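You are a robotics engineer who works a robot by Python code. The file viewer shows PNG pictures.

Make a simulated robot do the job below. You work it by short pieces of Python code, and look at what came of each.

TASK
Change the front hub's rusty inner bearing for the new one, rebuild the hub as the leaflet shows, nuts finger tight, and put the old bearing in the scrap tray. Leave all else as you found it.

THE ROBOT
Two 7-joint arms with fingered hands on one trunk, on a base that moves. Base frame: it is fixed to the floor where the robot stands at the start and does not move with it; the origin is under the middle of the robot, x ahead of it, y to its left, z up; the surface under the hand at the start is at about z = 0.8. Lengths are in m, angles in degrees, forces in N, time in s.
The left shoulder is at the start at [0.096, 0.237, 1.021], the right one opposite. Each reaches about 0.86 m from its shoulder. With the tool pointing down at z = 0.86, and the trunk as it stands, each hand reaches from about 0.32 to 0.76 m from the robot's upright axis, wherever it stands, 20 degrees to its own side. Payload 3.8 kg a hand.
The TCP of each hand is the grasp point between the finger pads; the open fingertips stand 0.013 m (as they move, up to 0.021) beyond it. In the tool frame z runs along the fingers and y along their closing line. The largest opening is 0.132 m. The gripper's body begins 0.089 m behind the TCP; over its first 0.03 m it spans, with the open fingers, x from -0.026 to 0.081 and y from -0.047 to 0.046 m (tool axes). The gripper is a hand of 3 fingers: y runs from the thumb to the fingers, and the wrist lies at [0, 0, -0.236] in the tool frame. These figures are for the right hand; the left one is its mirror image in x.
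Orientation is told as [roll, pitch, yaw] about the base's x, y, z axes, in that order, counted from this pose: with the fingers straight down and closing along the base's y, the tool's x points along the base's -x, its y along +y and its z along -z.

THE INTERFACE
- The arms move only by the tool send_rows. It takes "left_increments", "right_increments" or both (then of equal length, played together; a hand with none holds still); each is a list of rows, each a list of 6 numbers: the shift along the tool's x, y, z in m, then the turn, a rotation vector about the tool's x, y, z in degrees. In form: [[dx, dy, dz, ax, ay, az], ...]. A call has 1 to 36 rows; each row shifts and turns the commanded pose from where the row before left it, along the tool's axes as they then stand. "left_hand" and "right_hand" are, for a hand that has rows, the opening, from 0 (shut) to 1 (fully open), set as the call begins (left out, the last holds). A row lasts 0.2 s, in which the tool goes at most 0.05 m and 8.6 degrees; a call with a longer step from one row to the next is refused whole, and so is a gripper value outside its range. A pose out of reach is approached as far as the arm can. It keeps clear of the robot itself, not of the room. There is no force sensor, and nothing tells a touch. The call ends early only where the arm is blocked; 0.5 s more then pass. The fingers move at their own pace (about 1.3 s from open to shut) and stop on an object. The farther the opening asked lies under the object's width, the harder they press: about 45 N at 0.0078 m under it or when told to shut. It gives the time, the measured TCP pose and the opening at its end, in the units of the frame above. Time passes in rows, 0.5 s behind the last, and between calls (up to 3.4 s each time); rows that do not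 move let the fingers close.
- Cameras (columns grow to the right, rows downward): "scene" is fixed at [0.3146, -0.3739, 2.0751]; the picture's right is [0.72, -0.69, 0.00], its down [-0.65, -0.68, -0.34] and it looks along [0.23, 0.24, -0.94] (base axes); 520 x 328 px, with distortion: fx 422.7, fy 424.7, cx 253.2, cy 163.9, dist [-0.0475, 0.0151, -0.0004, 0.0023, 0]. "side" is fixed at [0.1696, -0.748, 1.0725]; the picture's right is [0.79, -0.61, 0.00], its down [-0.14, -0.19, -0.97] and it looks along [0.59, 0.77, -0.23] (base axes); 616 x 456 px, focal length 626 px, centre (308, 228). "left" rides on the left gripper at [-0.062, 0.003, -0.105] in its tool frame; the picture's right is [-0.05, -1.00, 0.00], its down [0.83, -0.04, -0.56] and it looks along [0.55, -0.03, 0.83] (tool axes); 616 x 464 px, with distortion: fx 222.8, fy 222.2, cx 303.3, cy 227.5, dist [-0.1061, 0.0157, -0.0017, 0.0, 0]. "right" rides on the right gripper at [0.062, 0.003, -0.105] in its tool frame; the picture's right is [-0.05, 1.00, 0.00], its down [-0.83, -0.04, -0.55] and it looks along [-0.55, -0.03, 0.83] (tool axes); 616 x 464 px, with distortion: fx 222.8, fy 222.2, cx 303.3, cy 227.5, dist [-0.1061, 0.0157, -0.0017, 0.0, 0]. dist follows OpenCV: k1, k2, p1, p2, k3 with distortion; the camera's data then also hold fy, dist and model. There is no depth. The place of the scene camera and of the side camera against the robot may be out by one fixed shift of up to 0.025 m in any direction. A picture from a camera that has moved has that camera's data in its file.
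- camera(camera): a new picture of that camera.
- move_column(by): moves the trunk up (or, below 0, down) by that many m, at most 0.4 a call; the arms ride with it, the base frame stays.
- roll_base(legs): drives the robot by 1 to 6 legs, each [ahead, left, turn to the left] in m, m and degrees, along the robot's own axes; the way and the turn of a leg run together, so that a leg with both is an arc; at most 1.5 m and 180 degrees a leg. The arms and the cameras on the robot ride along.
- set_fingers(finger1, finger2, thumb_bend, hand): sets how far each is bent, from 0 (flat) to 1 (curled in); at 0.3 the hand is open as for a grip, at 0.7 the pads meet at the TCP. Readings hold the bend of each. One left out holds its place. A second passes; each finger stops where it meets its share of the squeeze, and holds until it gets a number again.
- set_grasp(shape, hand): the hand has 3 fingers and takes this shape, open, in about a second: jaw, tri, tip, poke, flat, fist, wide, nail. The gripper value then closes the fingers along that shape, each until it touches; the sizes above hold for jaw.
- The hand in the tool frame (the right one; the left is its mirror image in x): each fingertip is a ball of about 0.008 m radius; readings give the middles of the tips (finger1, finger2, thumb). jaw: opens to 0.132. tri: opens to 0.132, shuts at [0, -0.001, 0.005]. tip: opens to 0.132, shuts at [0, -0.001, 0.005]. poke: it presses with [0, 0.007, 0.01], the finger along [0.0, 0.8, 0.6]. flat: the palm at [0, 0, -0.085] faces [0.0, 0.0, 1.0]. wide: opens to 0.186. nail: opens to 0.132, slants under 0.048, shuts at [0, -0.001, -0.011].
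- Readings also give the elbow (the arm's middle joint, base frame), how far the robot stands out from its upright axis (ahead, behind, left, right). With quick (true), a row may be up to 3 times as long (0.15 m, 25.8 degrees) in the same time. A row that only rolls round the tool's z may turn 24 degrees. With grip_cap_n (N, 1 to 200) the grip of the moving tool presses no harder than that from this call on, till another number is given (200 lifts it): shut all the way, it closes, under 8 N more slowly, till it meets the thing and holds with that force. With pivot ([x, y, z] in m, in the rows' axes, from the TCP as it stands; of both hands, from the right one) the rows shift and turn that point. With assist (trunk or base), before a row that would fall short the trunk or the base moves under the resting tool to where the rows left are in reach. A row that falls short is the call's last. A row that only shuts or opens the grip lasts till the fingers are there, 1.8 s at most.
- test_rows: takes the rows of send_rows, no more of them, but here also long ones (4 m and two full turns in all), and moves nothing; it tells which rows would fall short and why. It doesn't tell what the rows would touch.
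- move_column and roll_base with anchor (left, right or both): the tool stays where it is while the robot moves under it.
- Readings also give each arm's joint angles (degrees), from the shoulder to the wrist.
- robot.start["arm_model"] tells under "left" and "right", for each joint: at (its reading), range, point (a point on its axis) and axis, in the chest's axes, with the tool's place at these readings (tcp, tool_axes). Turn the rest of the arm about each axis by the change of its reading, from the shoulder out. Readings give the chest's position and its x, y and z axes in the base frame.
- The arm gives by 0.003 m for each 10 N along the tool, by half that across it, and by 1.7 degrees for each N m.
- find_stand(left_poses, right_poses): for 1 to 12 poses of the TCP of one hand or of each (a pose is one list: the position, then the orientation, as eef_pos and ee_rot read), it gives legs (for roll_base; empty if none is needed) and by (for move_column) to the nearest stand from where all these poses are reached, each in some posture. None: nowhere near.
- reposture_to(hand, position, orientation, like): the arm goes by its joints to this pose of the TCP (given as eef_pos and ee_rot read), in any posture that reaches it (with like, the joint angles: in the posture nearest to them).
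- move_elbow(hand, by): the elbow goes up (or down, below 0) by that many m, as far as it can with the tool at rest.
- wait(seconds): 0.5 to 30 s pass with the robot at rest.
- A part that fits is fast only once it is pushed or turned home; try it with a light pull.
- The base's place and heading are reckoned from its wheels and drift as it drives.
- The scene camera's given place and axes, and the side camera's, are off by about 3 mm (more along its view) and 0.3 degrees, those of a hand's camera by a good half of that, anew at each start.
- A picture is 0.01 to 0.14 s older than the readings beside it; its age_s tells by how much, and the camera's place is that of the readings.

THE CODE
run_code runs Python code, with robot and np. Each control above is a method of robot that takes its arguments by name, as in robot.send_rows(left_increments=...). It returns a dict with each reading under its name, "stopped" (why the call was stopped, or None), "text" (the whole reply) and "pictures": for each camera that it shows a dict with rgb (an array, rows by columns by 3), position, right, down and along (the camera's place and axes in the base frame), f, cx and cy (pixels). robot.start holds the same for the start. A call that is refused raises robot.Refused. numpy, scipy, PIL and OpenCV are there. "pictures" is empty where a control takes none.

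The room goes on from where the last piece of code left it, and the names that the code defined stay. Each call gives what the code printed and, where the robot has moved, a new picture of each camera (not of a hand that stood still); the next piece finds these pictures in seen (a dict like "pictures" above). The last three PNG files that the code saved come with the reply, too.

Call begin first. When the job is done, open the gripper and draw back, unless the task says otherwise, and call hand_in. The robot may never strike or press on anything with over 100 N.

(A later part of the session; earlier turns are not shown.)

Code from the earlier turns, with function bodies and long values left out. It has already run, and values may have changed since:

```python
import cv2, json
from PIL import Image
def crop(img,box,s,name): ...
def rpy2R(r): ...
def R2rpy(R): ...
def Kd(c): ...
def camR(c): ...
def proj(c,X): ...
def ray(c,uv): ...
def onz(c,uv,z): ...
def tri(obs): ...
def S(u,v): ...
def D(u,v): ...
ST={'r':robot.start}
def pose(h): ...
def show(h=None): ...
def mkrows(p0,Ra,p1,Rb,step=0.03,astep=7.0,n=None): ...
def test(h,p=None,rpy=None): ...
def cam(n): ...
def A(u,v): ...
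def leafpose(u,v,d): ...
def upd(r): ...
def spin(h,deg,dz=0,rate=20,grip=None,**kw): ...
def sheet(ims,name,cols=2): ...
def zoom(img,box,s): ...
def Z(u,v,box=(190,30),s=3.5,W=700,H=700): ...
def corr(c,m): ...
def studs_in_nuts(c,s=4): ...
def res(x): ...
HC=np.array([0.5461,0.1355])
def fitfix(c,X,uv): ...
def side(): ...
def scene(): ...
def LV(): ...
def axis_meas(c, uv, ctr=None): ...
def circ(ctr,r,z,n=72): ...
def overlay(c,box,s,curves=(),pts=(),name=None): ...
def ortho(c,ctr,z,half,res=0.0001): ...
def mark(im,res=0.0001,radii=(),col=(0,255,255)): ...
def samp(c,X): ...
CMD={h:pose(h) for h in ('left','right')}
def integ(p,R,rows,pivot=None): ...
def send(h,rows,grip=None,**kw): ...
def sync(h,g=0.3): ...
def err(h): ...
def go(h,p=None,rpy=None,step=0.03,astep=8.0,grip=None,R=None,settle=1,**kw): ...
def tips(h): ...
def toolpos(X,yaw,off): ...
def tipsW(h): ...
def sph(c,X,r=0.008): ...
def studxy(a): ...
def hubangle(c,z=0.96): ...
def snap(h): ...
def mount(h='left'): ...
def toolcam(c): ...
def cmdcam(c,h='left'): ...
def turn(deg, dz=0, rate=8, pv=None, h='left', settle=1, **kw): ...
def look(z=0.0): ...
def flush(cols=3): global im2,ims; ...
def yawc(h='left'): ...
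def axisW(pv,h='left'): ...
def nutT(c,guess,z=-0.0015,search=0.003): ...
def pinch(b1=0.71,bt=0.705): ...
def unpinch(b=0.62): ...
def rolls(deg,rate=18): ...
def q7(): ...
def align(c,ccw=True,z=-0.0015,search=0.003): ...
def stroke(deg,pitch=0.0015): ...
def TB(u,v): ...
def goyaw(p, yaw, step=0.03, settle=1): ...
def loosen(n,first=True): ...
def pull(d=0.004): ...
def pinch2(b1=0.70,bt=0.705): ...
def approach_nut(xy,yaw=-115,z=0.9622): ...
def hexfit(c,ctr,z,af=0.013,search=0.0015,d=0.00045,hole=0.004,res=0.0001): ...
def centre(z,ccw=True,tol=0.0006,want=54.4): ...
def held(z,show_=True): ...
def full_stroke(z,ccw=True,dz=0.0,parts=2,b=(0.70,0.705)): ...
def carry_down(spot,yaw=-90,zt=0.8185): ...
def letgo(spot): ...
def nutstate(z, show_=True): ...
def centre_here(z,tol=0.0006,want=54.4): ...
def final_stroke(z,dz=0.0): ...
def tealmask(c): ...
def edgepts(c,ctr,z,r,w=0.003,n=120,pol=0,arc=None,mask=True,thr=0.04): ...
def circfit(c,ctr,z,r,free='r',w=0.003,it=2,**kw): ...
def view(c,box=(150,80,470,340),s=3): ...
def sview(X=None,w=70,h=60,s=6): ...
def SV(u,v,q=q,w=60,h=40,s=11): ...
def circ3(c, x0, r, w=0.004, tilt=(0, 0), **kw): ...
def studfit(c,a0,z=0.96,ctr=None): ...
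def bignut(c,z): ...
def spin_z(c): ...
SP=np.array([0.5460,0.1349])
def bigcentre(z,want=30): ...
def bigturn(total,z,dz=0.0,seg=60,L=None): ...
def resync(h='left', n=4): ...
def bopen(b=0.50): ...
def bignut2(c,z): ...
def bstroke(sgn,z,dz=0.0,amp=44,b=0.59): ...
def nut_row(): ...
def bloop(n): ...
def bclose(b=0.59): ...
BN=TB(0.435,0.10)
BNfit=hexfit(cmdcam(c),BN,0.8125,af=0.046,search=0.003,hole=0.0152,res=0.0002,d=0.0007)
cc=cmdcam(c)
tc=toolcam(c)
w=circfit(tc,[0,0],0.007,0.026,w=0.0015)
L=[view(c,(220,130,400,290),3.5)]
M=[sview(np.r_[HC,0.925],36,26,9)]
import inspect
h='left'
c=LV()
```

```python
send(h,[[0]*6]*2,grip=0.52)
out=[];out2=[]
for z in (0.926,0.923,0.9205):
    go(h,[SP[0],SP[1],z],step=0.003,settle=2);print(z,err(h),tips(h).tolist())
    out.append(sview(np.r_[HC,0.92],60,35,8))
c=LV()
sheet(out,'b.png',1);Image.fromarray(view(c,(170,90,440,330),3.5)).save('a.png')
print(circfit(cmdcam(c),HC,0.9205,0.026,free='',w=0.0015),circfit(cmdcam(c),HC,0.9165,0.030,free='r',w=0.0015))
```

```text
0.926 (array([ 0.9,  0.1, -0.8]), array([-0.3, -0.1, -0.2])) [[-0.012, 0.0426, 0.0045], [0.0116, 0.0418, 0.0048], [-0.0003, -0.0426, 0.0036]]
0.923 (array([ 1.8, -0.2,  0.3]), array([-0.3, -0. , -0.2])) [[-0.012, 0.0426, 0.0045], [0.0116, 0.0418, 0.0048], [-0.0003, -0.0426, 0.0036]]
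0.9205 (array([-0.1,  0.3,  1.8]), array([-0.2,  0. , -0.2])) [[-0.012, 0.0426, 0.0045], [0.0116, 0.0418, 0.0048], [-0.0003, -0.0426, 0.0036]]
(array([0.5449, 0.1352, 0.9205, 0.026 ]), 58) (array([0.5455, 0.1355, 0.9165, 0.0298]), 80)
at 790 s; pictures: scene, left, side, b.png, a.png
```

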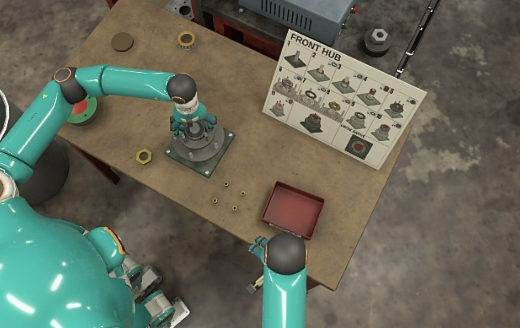

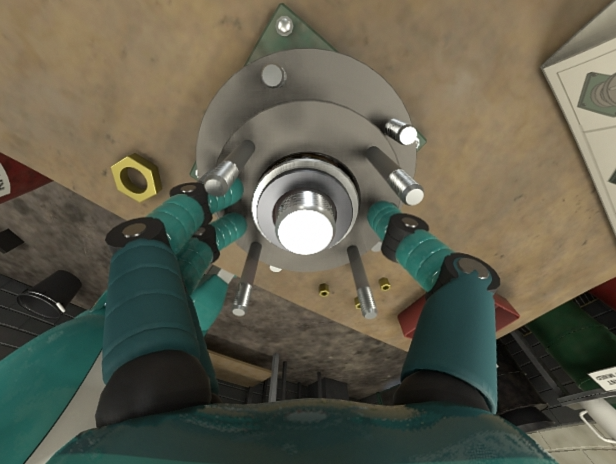

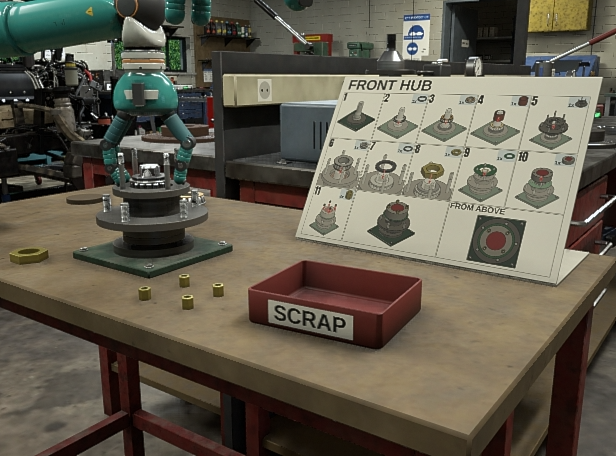

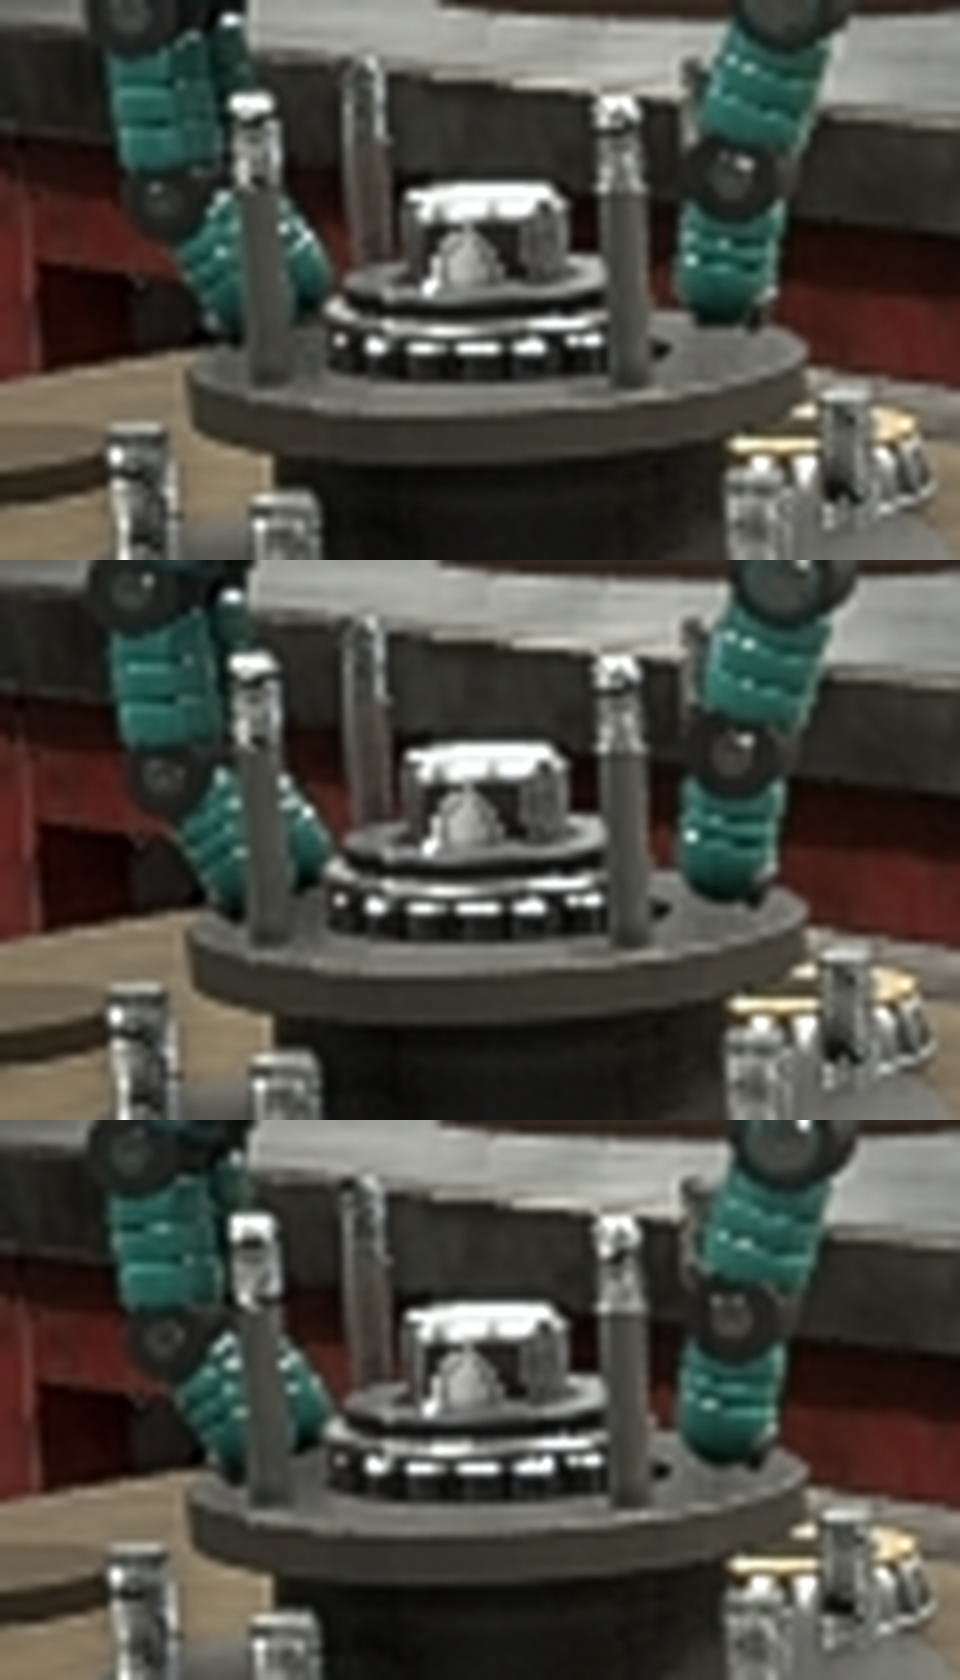

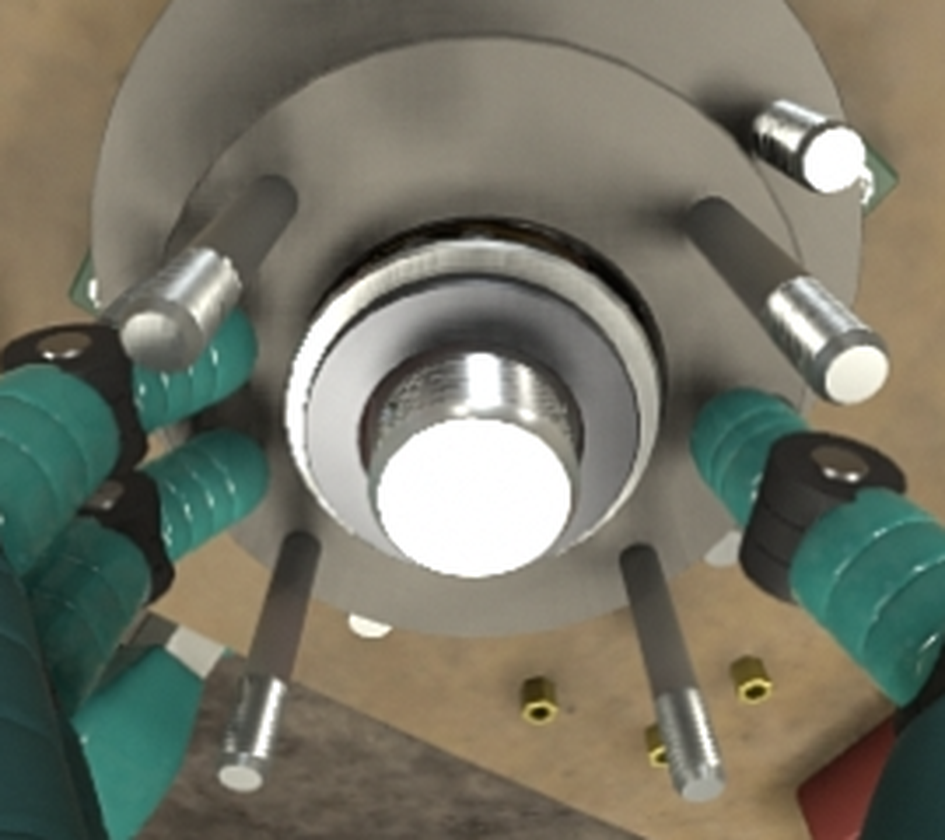

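```python
def patch(s,X,w=16,hh=16):
    q=proj(s,X)[0].round().astype(int);return q,w,hh
def shift(s0,s1,q,w,hh,m=10):
    up=8
    a=cv2.resize(s0['rgb'][q[1]-hh:q[1]+hh,q[0]-w:q[0]+w].astype(np.float32),None,fx=up,fy=up,interpolation=cv2.INTER_CUBIC)
    b=cv2.resize(s1['rgb'][q[1]-hh-m:q[1]+hh+m,q[0]-w-m:q[0]+w+m].astype(np.float32),None,fx=up,fy=up,interpolation=cv2.INTER_CUBIC)
    r=cv2.matchTemplate(b,a,cv2.TM_CCOEFF_NORMED);i,j=np.unravel_index(r.argmax(),r.shape)
    return (j/up-m),(i/up-m),round(float(r.max()),2)
go(h,[SP[0],SP[1],0.929],step=0.003,settle=2);s0=side();pp=patch(s0,np.r_[HC,0.929+0.125],14,12)
for z in (0.927,0.925,0.923,0.921,0.919):
    go(h,[SP[0],SP[1],z],step=0.003,settle=2);s1=side();d=shift(s0,s1,*pp);print(z,round(0.929-d[1]/0.68/1000,4),d,err(h),tips(h).tolist())
Image.fromarray(sview(np.r_[HC,0.92],60,35,10)).save('b.png')
go(h,[SP[0],SP[1],0.9225],step=0.003,settle=2)
```

```text
0.927 0.9275 (np.float64(-0.125), np.float64(1.0), 0.99) (array([0.8, 1.6, 0.5]), array([-0.3, -0.1, -0.2])) [[-0.0119, 0.0434, 0.0056], [0.0118, 0.0429, 0.0051], [-0.0003, -0.0426, 0.0036]]
0.925 0.9244 (np.float64(0.25), np.float64(3.125), 0.98) (array([0. , 1.7, 0.6]), array([-0.3, -0.1, -0.2])) [[-0.0119, 0.0434, 0.0056], [0.0118, 0.0429, 0.0051], [-0.0003, -0.0426, 0.0036]]
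0.923 0.9231 (np.float64(0.125), np.float64(4.0), 0.99) (array([-0.2,  0.2,  0.6]), array([-0.3, -0.1, -0.2])) [[-0.0119, 0.0434, 0.0056], [0.0118, 0.0429, 0.0051], [-0.0003, -0.0426, 0.0036]]
0.921 0.9216 (np.float64(0.375), np.float64(5.0), 0.99) (array([-0.1,  0.9,  1.7]), array([-0.2,  0. , -0.2])) [[-0.0119, 0.0418, 0.0044], [0.0117, 0.0428, 0.0048], [-0.0003, -0.0426, 0.0036]]
0.919 0.9215 (np.float64(0.375), np.float64(5.125), 0.98) (array([-0.3,  1. ,  3.4]), array([-0.1,  0.2, -0.3])) [[-0.0119, 0.0418, 0.0044], [0.0117, 0.0428, 0.0048], [-0.0003, -0.0426, 0.0036]]
at 796 s; pictures: scene, side, b.png
```

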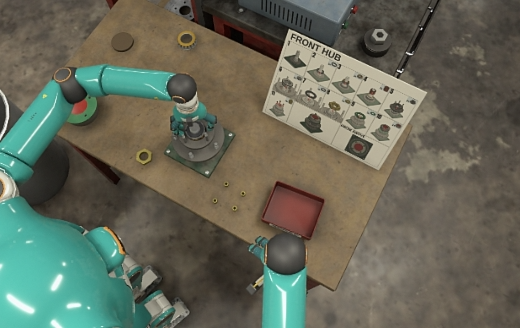

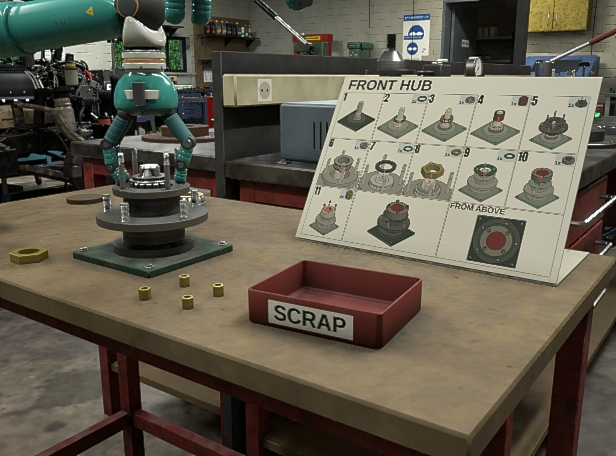

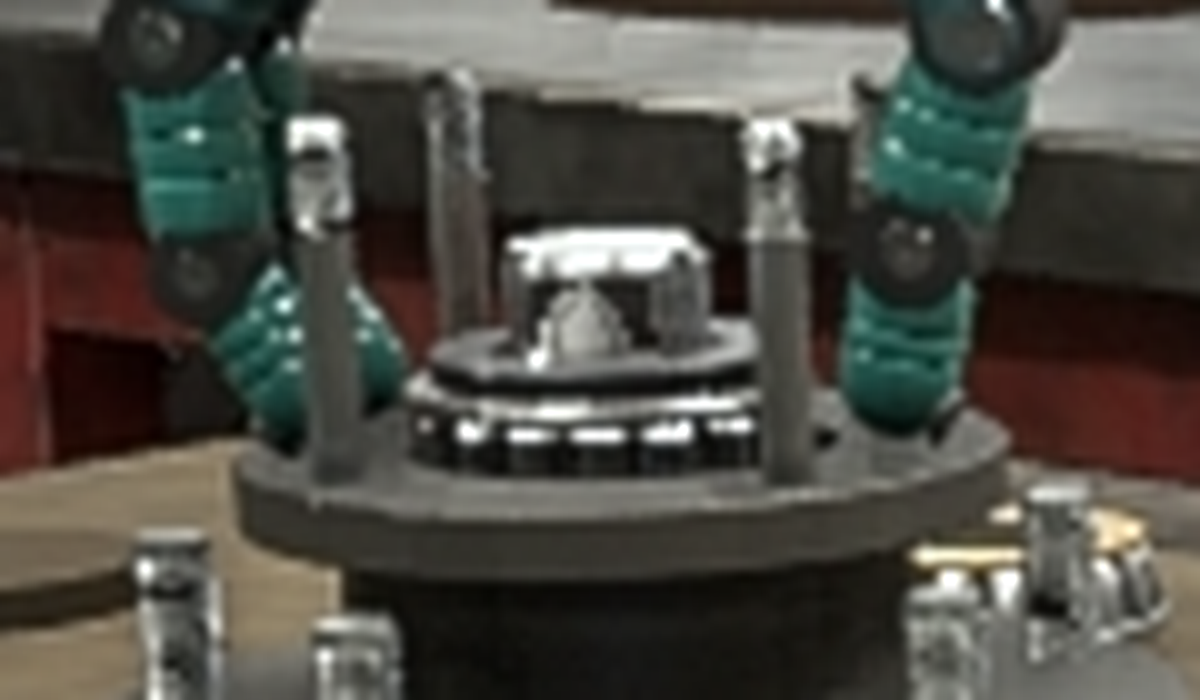

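```python
go(h,[SP[0],SP[1],0.9215],step=0.003,settle=1)
send(h,[[0]*6]*6,grip=0.38,grip_cap_n=12);print(tips(h).tolist(),ST['r']['left_grip_width'],err(h))
o=[sview(np.r_[HC,0.925],60,35,8)];c0=LV()
go(h,[SP[0],SP[1],0.9275],step=0.002,settle=2);print(tips(h).tolist(),ST['r']['left_grip_width'],err(h))
o.append(sview(np.r_[HC,0.925],60,35,8));c=LV()
sheet(o,'b.png',1);sheet([view(c0,(190,120,420,300),3.5),view(c,(190,120,420,300),3.5)],'a.png',1)
```

```text
[[-0.0112, 0.0341, 0.005], [0.0116, 0.0353, 0.0055], [0.0001, -0.0348, 0.0045]] 0.0527 (array([1.6, 1.8, 0.8]), array([-0.2, -0.1, -0. ]))
[[-0.0112, 0.0341, 0.005], [0.0129, 0.0342, 0.0052], [0.0001, -0.0348, 0.0045]] 0.0525 (array([ 1.8,  1.5, -1.7]), array([-0.3, -0. , -0.2]))
at 800 s; pictures: scene, left, side, b.png, a.png
```

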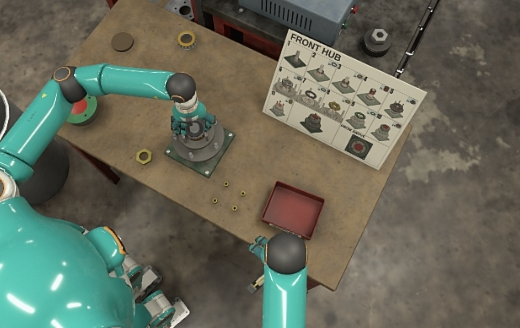

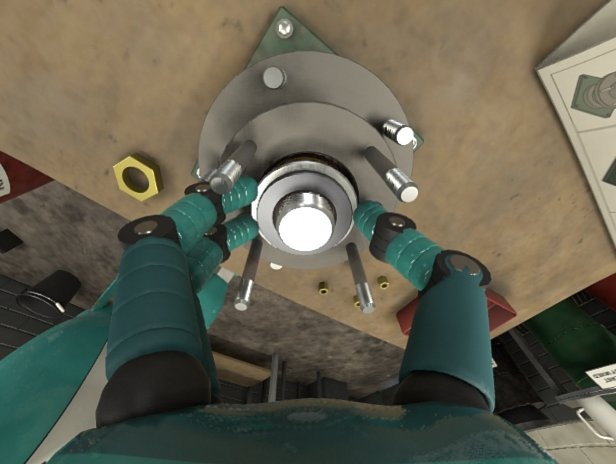

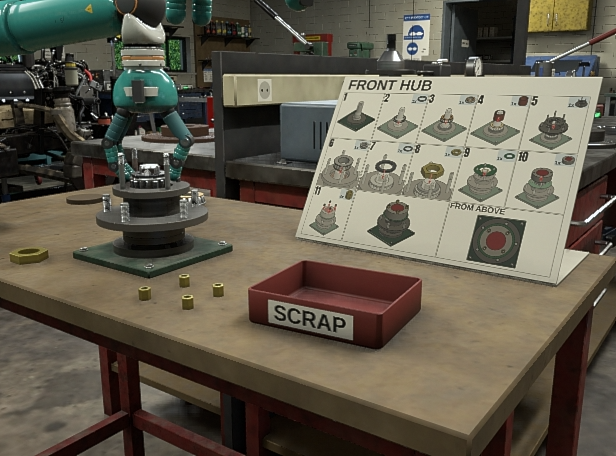

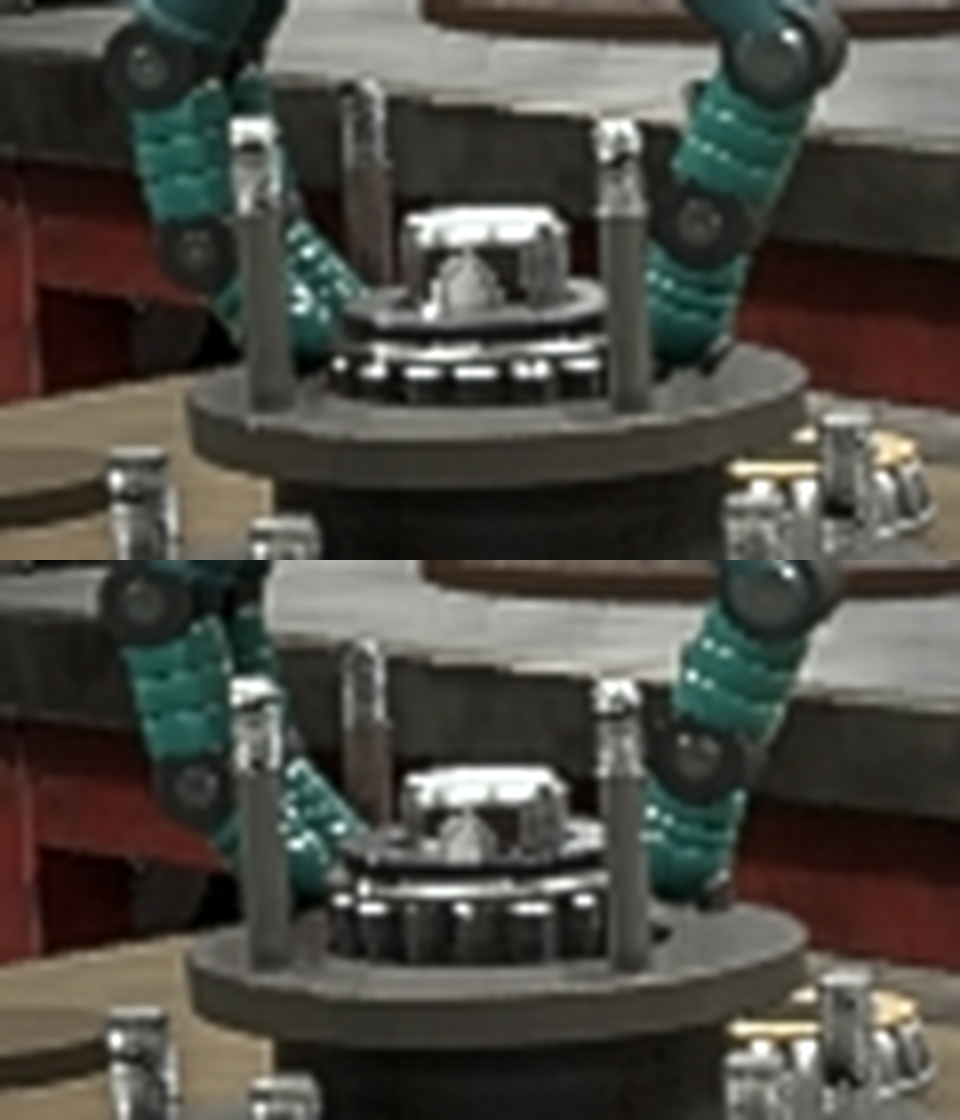

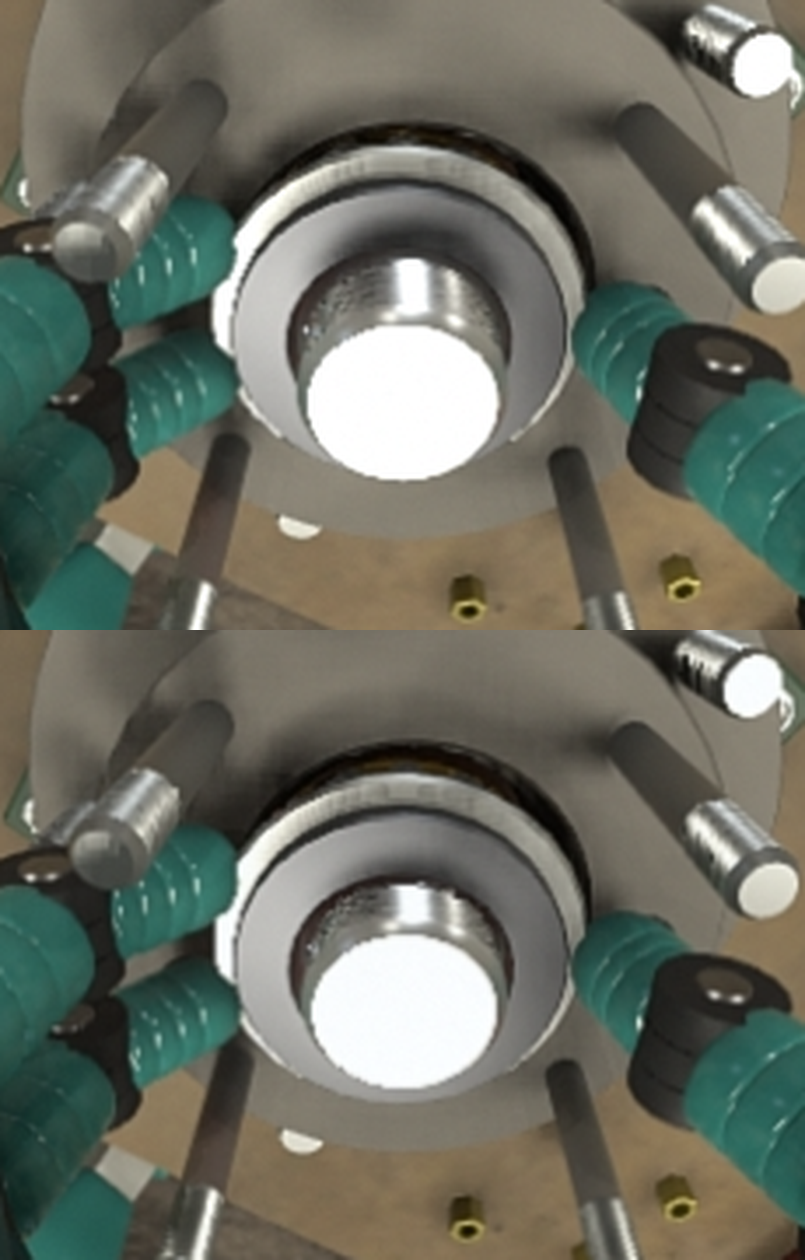

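```python
def heldring(c,z0,r,ctr=(0,0),w=0.003):
    q,t,n=circ3(toolcam(c),[ctr[0],ctr[1],z0],r,w=w);return (q*1000).round(1),t,n
o=[];o2=[]
for z in (0.936,0.946):
    go(h,[SP[0]-0.0005,SP[1],z],step=0.003,settle=2);print(tips(h).tolist(),ST['r']['left_grip_width'],err(h))
    c=LV();print('washer',heldring(c,0.002,0.026,w=0.002),'brg',heldring(c,0.006,0.030,w=0.002))
    o.append(sview(np.r_[HC,0.93],60,35,8));o2.append(view(c,(190,120,420,300),3))
upd(robot.wait(seconds=8));c=LV();print('washer',heldring(c,0.002,0.026,w=0.002),'brg',heldring(c,0.006,0.030,w=0.002),tips(h).tolist())
o.append(sview(np.r_[HC,0.93],60,35,8));o2.append(view(c,(190,120,420,300),3))
sheet(o,'b.png',1);sheet(o2,'a.png',1)
```

```text
[[-0.0112, 0.0341, 0.005], [0.0129, 0.0342, 0.0052], [0.0001, -0.0348, 0.0045]] 0.0523 (array([ 1.5,  0.5, -2.3]), array([-0.2, -0.1, -0.1]))
washer (array([1. , 1.1, 0.1]), array([-2.1, -0.6]), 91) brg (array([0.9, 1.3, 6.7]), array([-6.1, -0. ]), 72)
[[-0.0112, 0.0341, 0.005], [0.0129, 0.0342, 0.0052], [0.0001, -0.0348, 0.0045]] 0.0522 (array([-0.1,  0.5, -0.7]), array([-0.4, -0. , -0.2]))
washer (array([1.3, 1.1, 0.1]), array([-2. , -0.8]), 89) brg (array([1.5, 1.4, 7.6]), array([-7.2,  0.2]), 80)
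washer (array([1.6, 1.3, 0.9]), array([-2.1, -0.2]), 96) brg (array([1.6, 1.5, 8.6]), array([-8.1,  0.2]), 79) [[-0.0112, 0.0341, 0.005], [0.012, 0.035, 0.0054], [0.0001, -0.0348, 0.0045]]
at 811 s; pictures: scene, left, side, b.png, a.png
```

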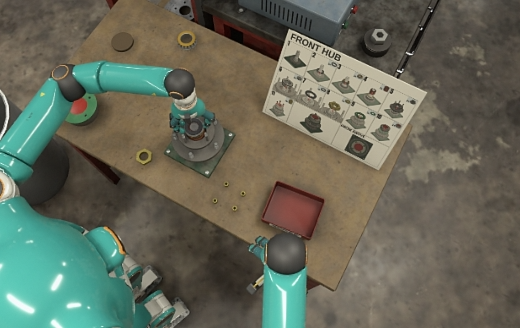

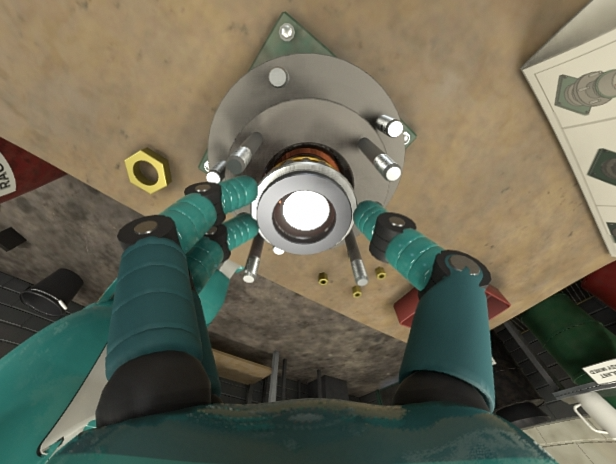

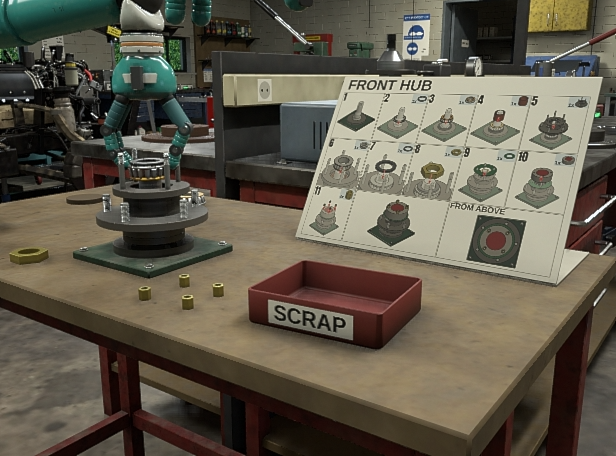

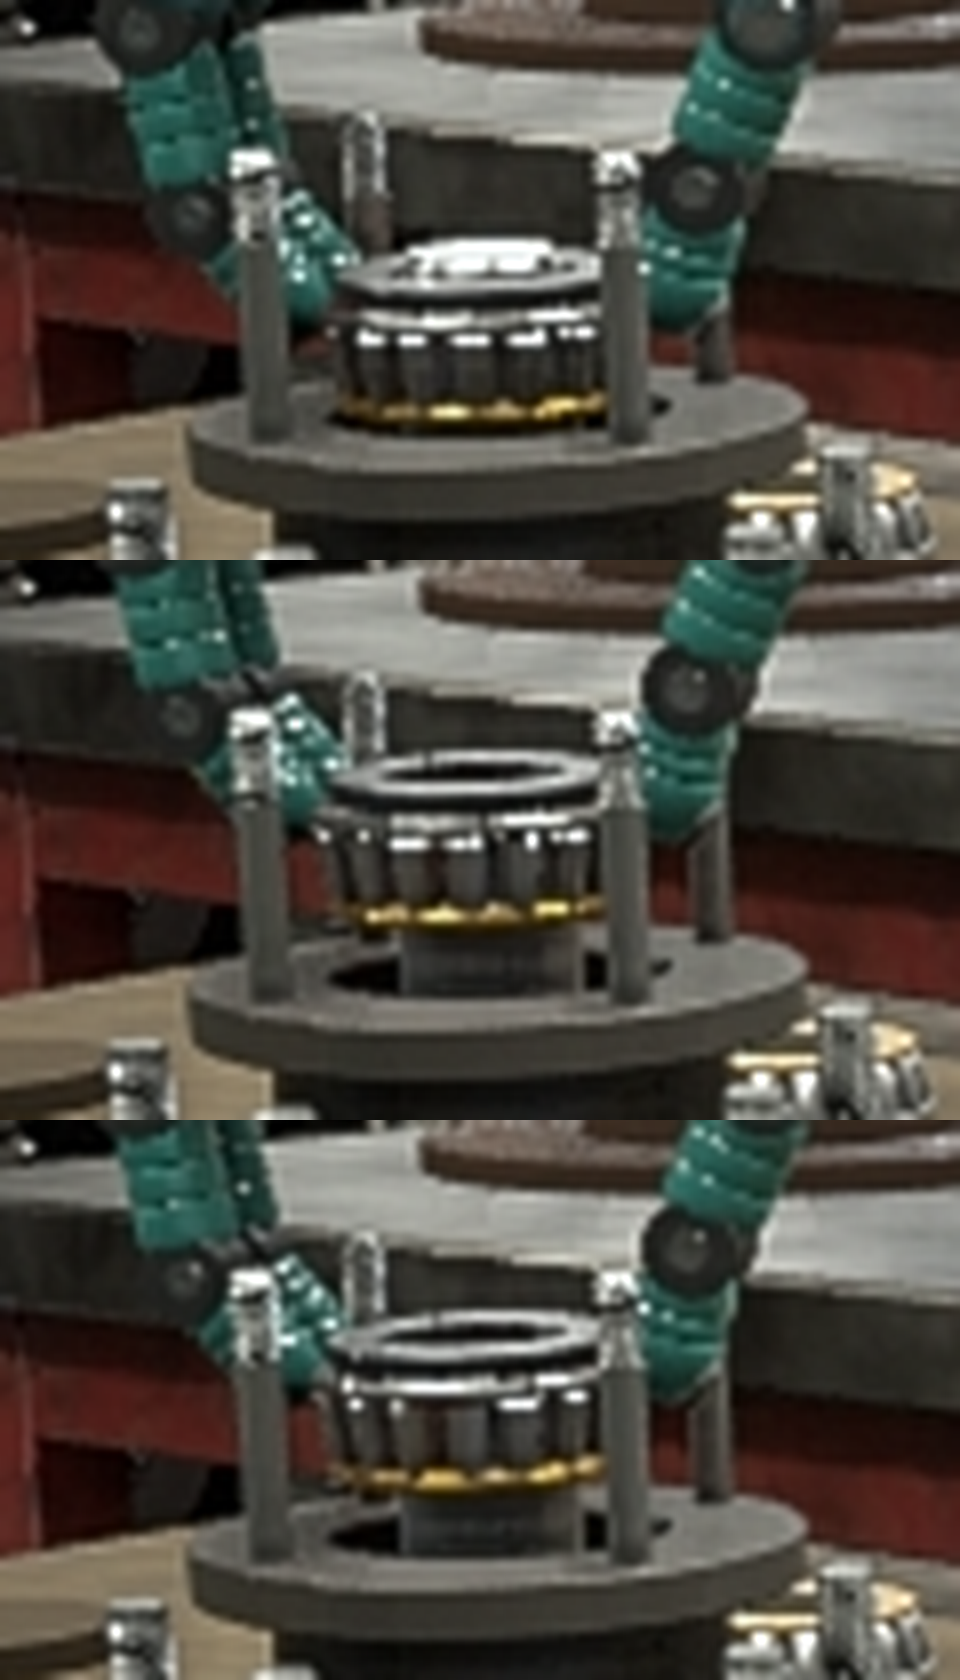

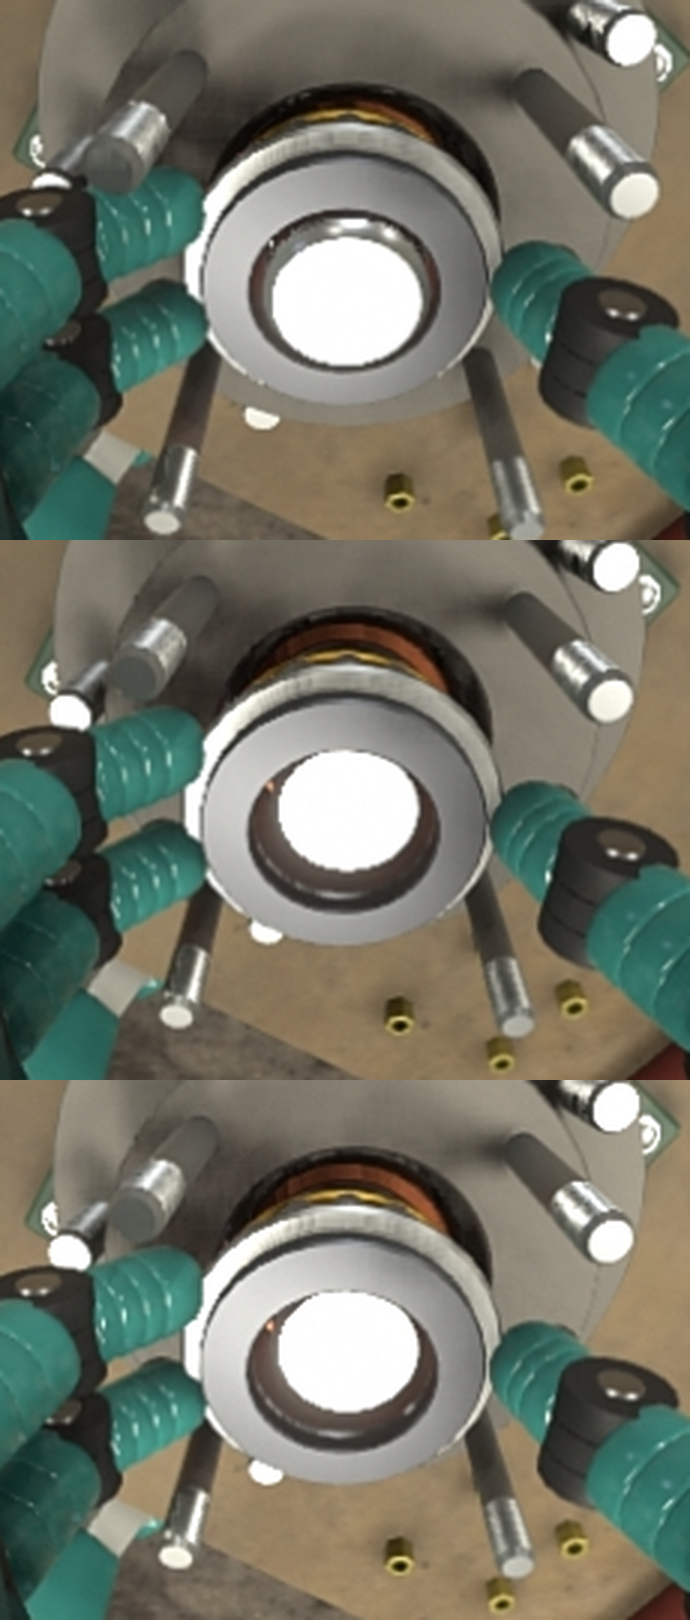

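```python
go(h,[SP[0]-0.0005,SP[1],0.9235],step=0.005,settle=1)
send(h,[[0]*6]*3,grip=0.50)
go(h,[SP[0]-0.0008,SP[1]-0.0003,0.9208],step=0.003,settle=1)
send(h,[[0]*6]*5,grip=0.38,grip_cap_n=12)
go(h,[SP[0]-0.0008,SP[1]-0.0003,0.945],step=0.006,settle=0)
c=LV();w=heldring(c,0.001,0.026,w=0.002);print('washer',w,tips(h).tolist(),ST['r']['left_grip_width'])
OB=TB(0.43,0.20)
o=[sview(np.r_[HC,0.93],60,35,8)];o2=[view(c,(190,120,420,300),3)]
if w[0][2]<1.5 and w[2]>50 and ST['r']['left_grip_width']>0.051:
    p0,R0=CMD[h];rows=[];pts=[(p0,None),(np.r_[p0[:2],0.965],0.006),(np.r_[p0[:2],0.998],0.012),(np.r_[p0[:2]+(OB-p0[:2])*0.1,1.0],0.018),(np.r_[p0[:2]+(OB-p0[:2])*0.45,0.99],0.035),(np.r_[p0[:2]+(OB-p0[:2])*0.9,0.89],0.04),(np.r_[OB,0.85],0.022),(np.r_[OB,0.831],0.008)]
    for (a,_),(b,st) in zip(pts[:-1],pts[1:]): rows+=mkrows(a,R0,b,R0,st)
    print(len(rows));send(h,rows)
    c=LV();print('washer',heldring(c,0.001,0.026,w=0.002),tips(h).tolist(),err(h))
    o.append(sview(np.r_[OB,0.82],40,25,12));o2.append(view(c,(190,120,420,300),3))
sheet(o,'b.png',1);sheet(o2,'a.png',1)
```

```text
washer (array([-0.2,  1.2, -0.4]), array([-1.9, -2.7]), 87) [[-0.0123, 0.0346, 0.0056], [0.0126, 0.0338, 0.0053], [0.0003, -0.035, 0.0042]] 0.0523
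22
washer (array([-0. ,  1.1,  0.7]), array([-2.3, -0.7]), 91) [[-0.0123, 0.0346, 0.0056], [0.0126, 0.0338, 0.0053], [0.0003, -0.035, 0.0042]] (array([ 0.4,  0.9, -1.7]), array([-0.2,  0. , 51. ]))
at 822 s; pictures: scene, left, side, b.png, a.png
```

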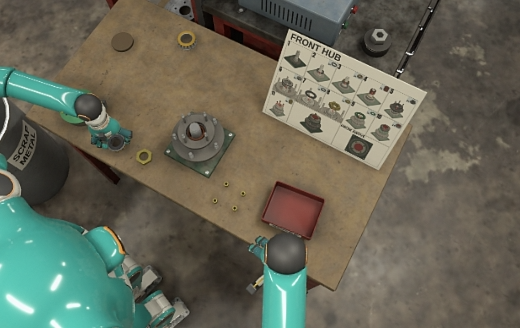

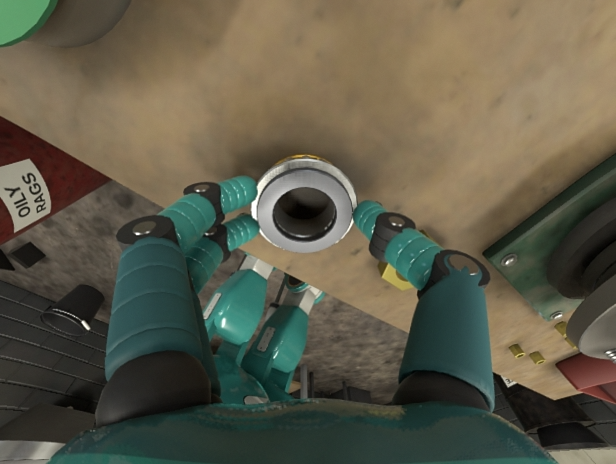

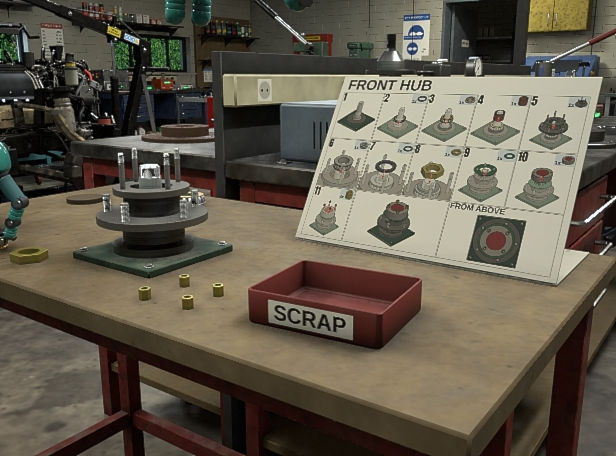

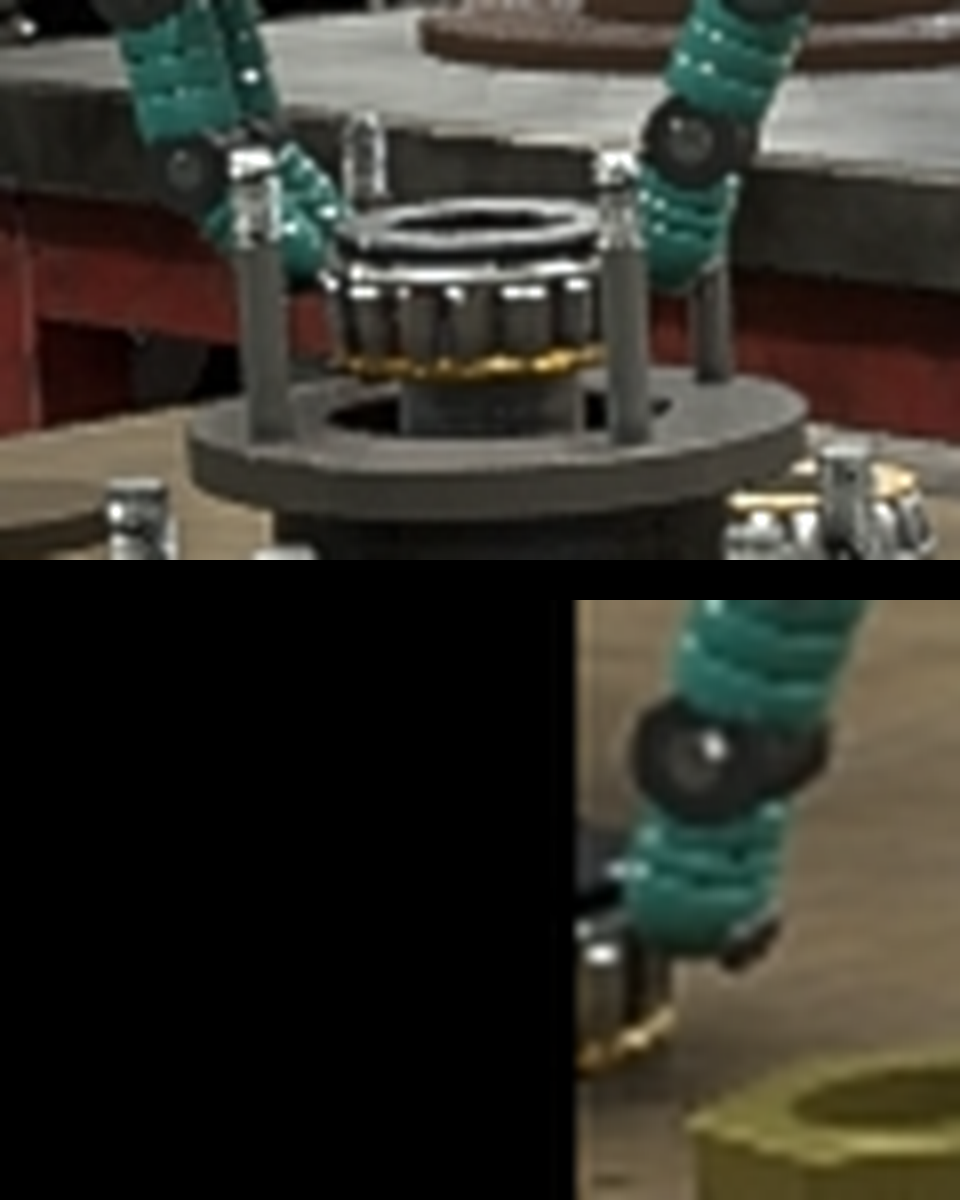

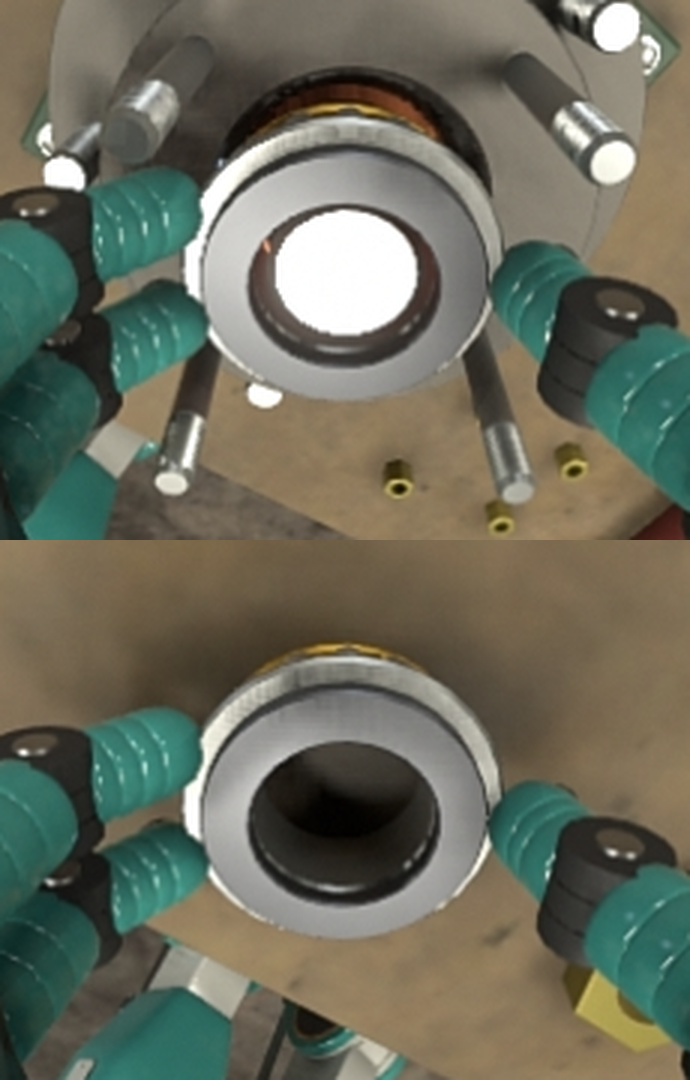

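```python
R0=np.diag([-1.,1,-1]);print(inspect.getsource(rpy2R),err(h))
for z in (0.8275,0.8255,0.8235):
    go(h,[OB[0],OB[1],z],step=0.003,settle=0);c=LV();print(z,'washer',heldring(c,0.001,0.026,w=0.002),err(h))
send(h,[[0]*6]*3,grip=0.52)
c=LV();print('washer',heldring(c,0.001,0.026,w=0.002),err(h))
Image.fromarray(view(c,(190,120,420,300),3)).save('a.png')
```

```text
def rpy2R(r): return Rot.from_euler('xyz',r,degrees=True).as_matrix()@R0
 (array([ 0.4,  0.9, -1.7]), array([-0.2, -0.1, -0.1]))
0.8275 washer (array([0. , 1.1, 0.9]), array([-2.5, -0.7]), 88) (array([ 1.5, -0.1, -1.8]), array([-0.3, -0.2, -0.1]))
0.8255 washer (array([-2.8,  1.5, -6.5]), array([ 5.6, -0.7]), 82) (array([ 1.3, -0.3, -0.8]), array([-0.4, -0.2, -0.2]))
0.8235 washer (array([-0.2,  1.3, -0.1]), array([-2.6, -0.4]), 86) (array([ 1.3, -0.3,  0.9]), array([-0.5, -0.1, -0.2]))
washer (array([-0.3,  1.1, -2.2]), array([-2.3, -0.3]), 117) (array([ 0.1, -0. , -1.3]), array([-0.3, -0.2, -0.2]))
at 826 s; pictures: scene, left, side, a.png
```

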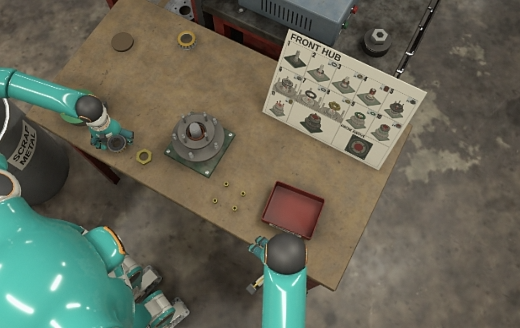

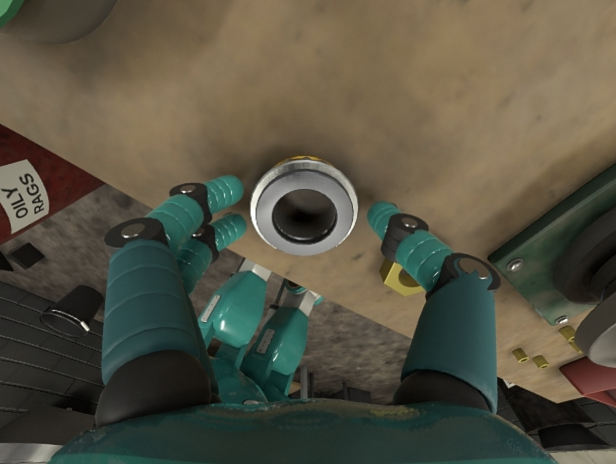

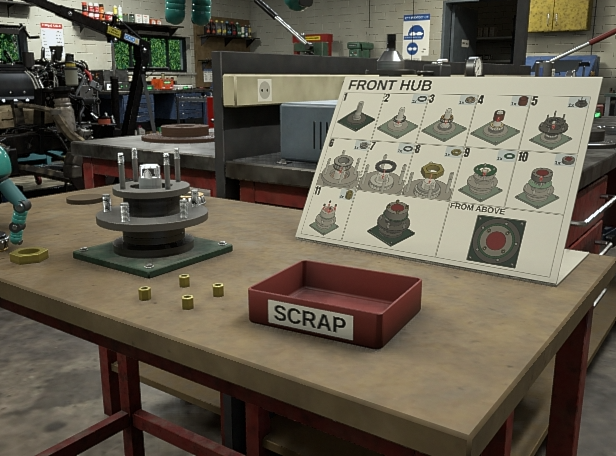

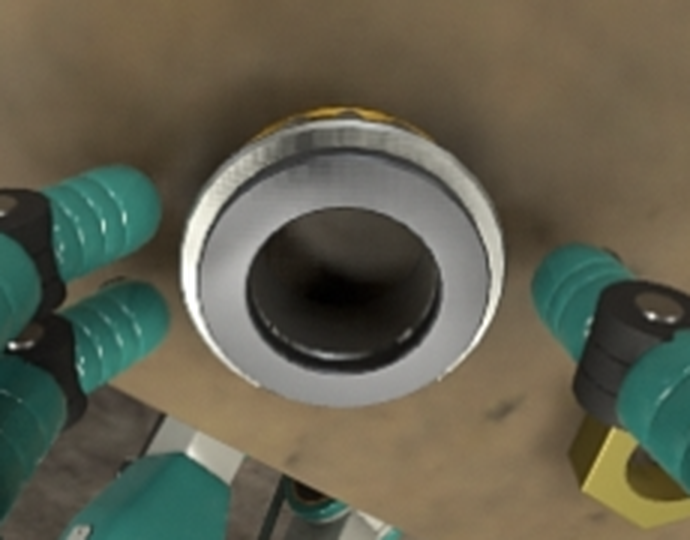

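```python
c=LV();print(circ3(cmdcam(c),[OB[0],OB[1],0.8255],0.026,w=0.002))
go(h,[OB[0],OB[1],0.86],step=0.012,settle=0)
go(h,[OB[0]+0.02,OB[1]-0.02,1.01],step=0.04,settle=0,grip=1.0,grip_cap_n=60)
go(h,[SP[0],SP[1],1.01],step=0.04,settle=1)
resync()
go(h,[SP[0],SP[1],0.99],[0,0,51.15],step=0.02,settle=2)
c=LV();cc=cmdcam(c);print(studfit(cc,6.2))
Image.fromarray(view(c,(190,80,420,300),4)).save('a.png')
Image.fromarray(mark(ortho(cc,HC,0.884,0.1,0.0002),0.0002,(0.07,))).save('b.png')
Image.fromarray(sview(np.r_[HC,0.88],75,70,7)).save('c.png')
```

```text
(array([0.3509, 0.3191, 0.8257]), array([-1.6, -1.6]), 118)
resync [-0.8  0.6 -0.5] [-0.25 -0.15 -0.25] [0.4 0.1 0.5]
(array([0.5457, 0.1342]), array([5.9, 5.6, 5.8, 5.7]), array([0.0462, 0.0462, 0.0462, 0.0463]))
at 833 s; pictures: scene, left, side, a.png, b.png, c.png
```

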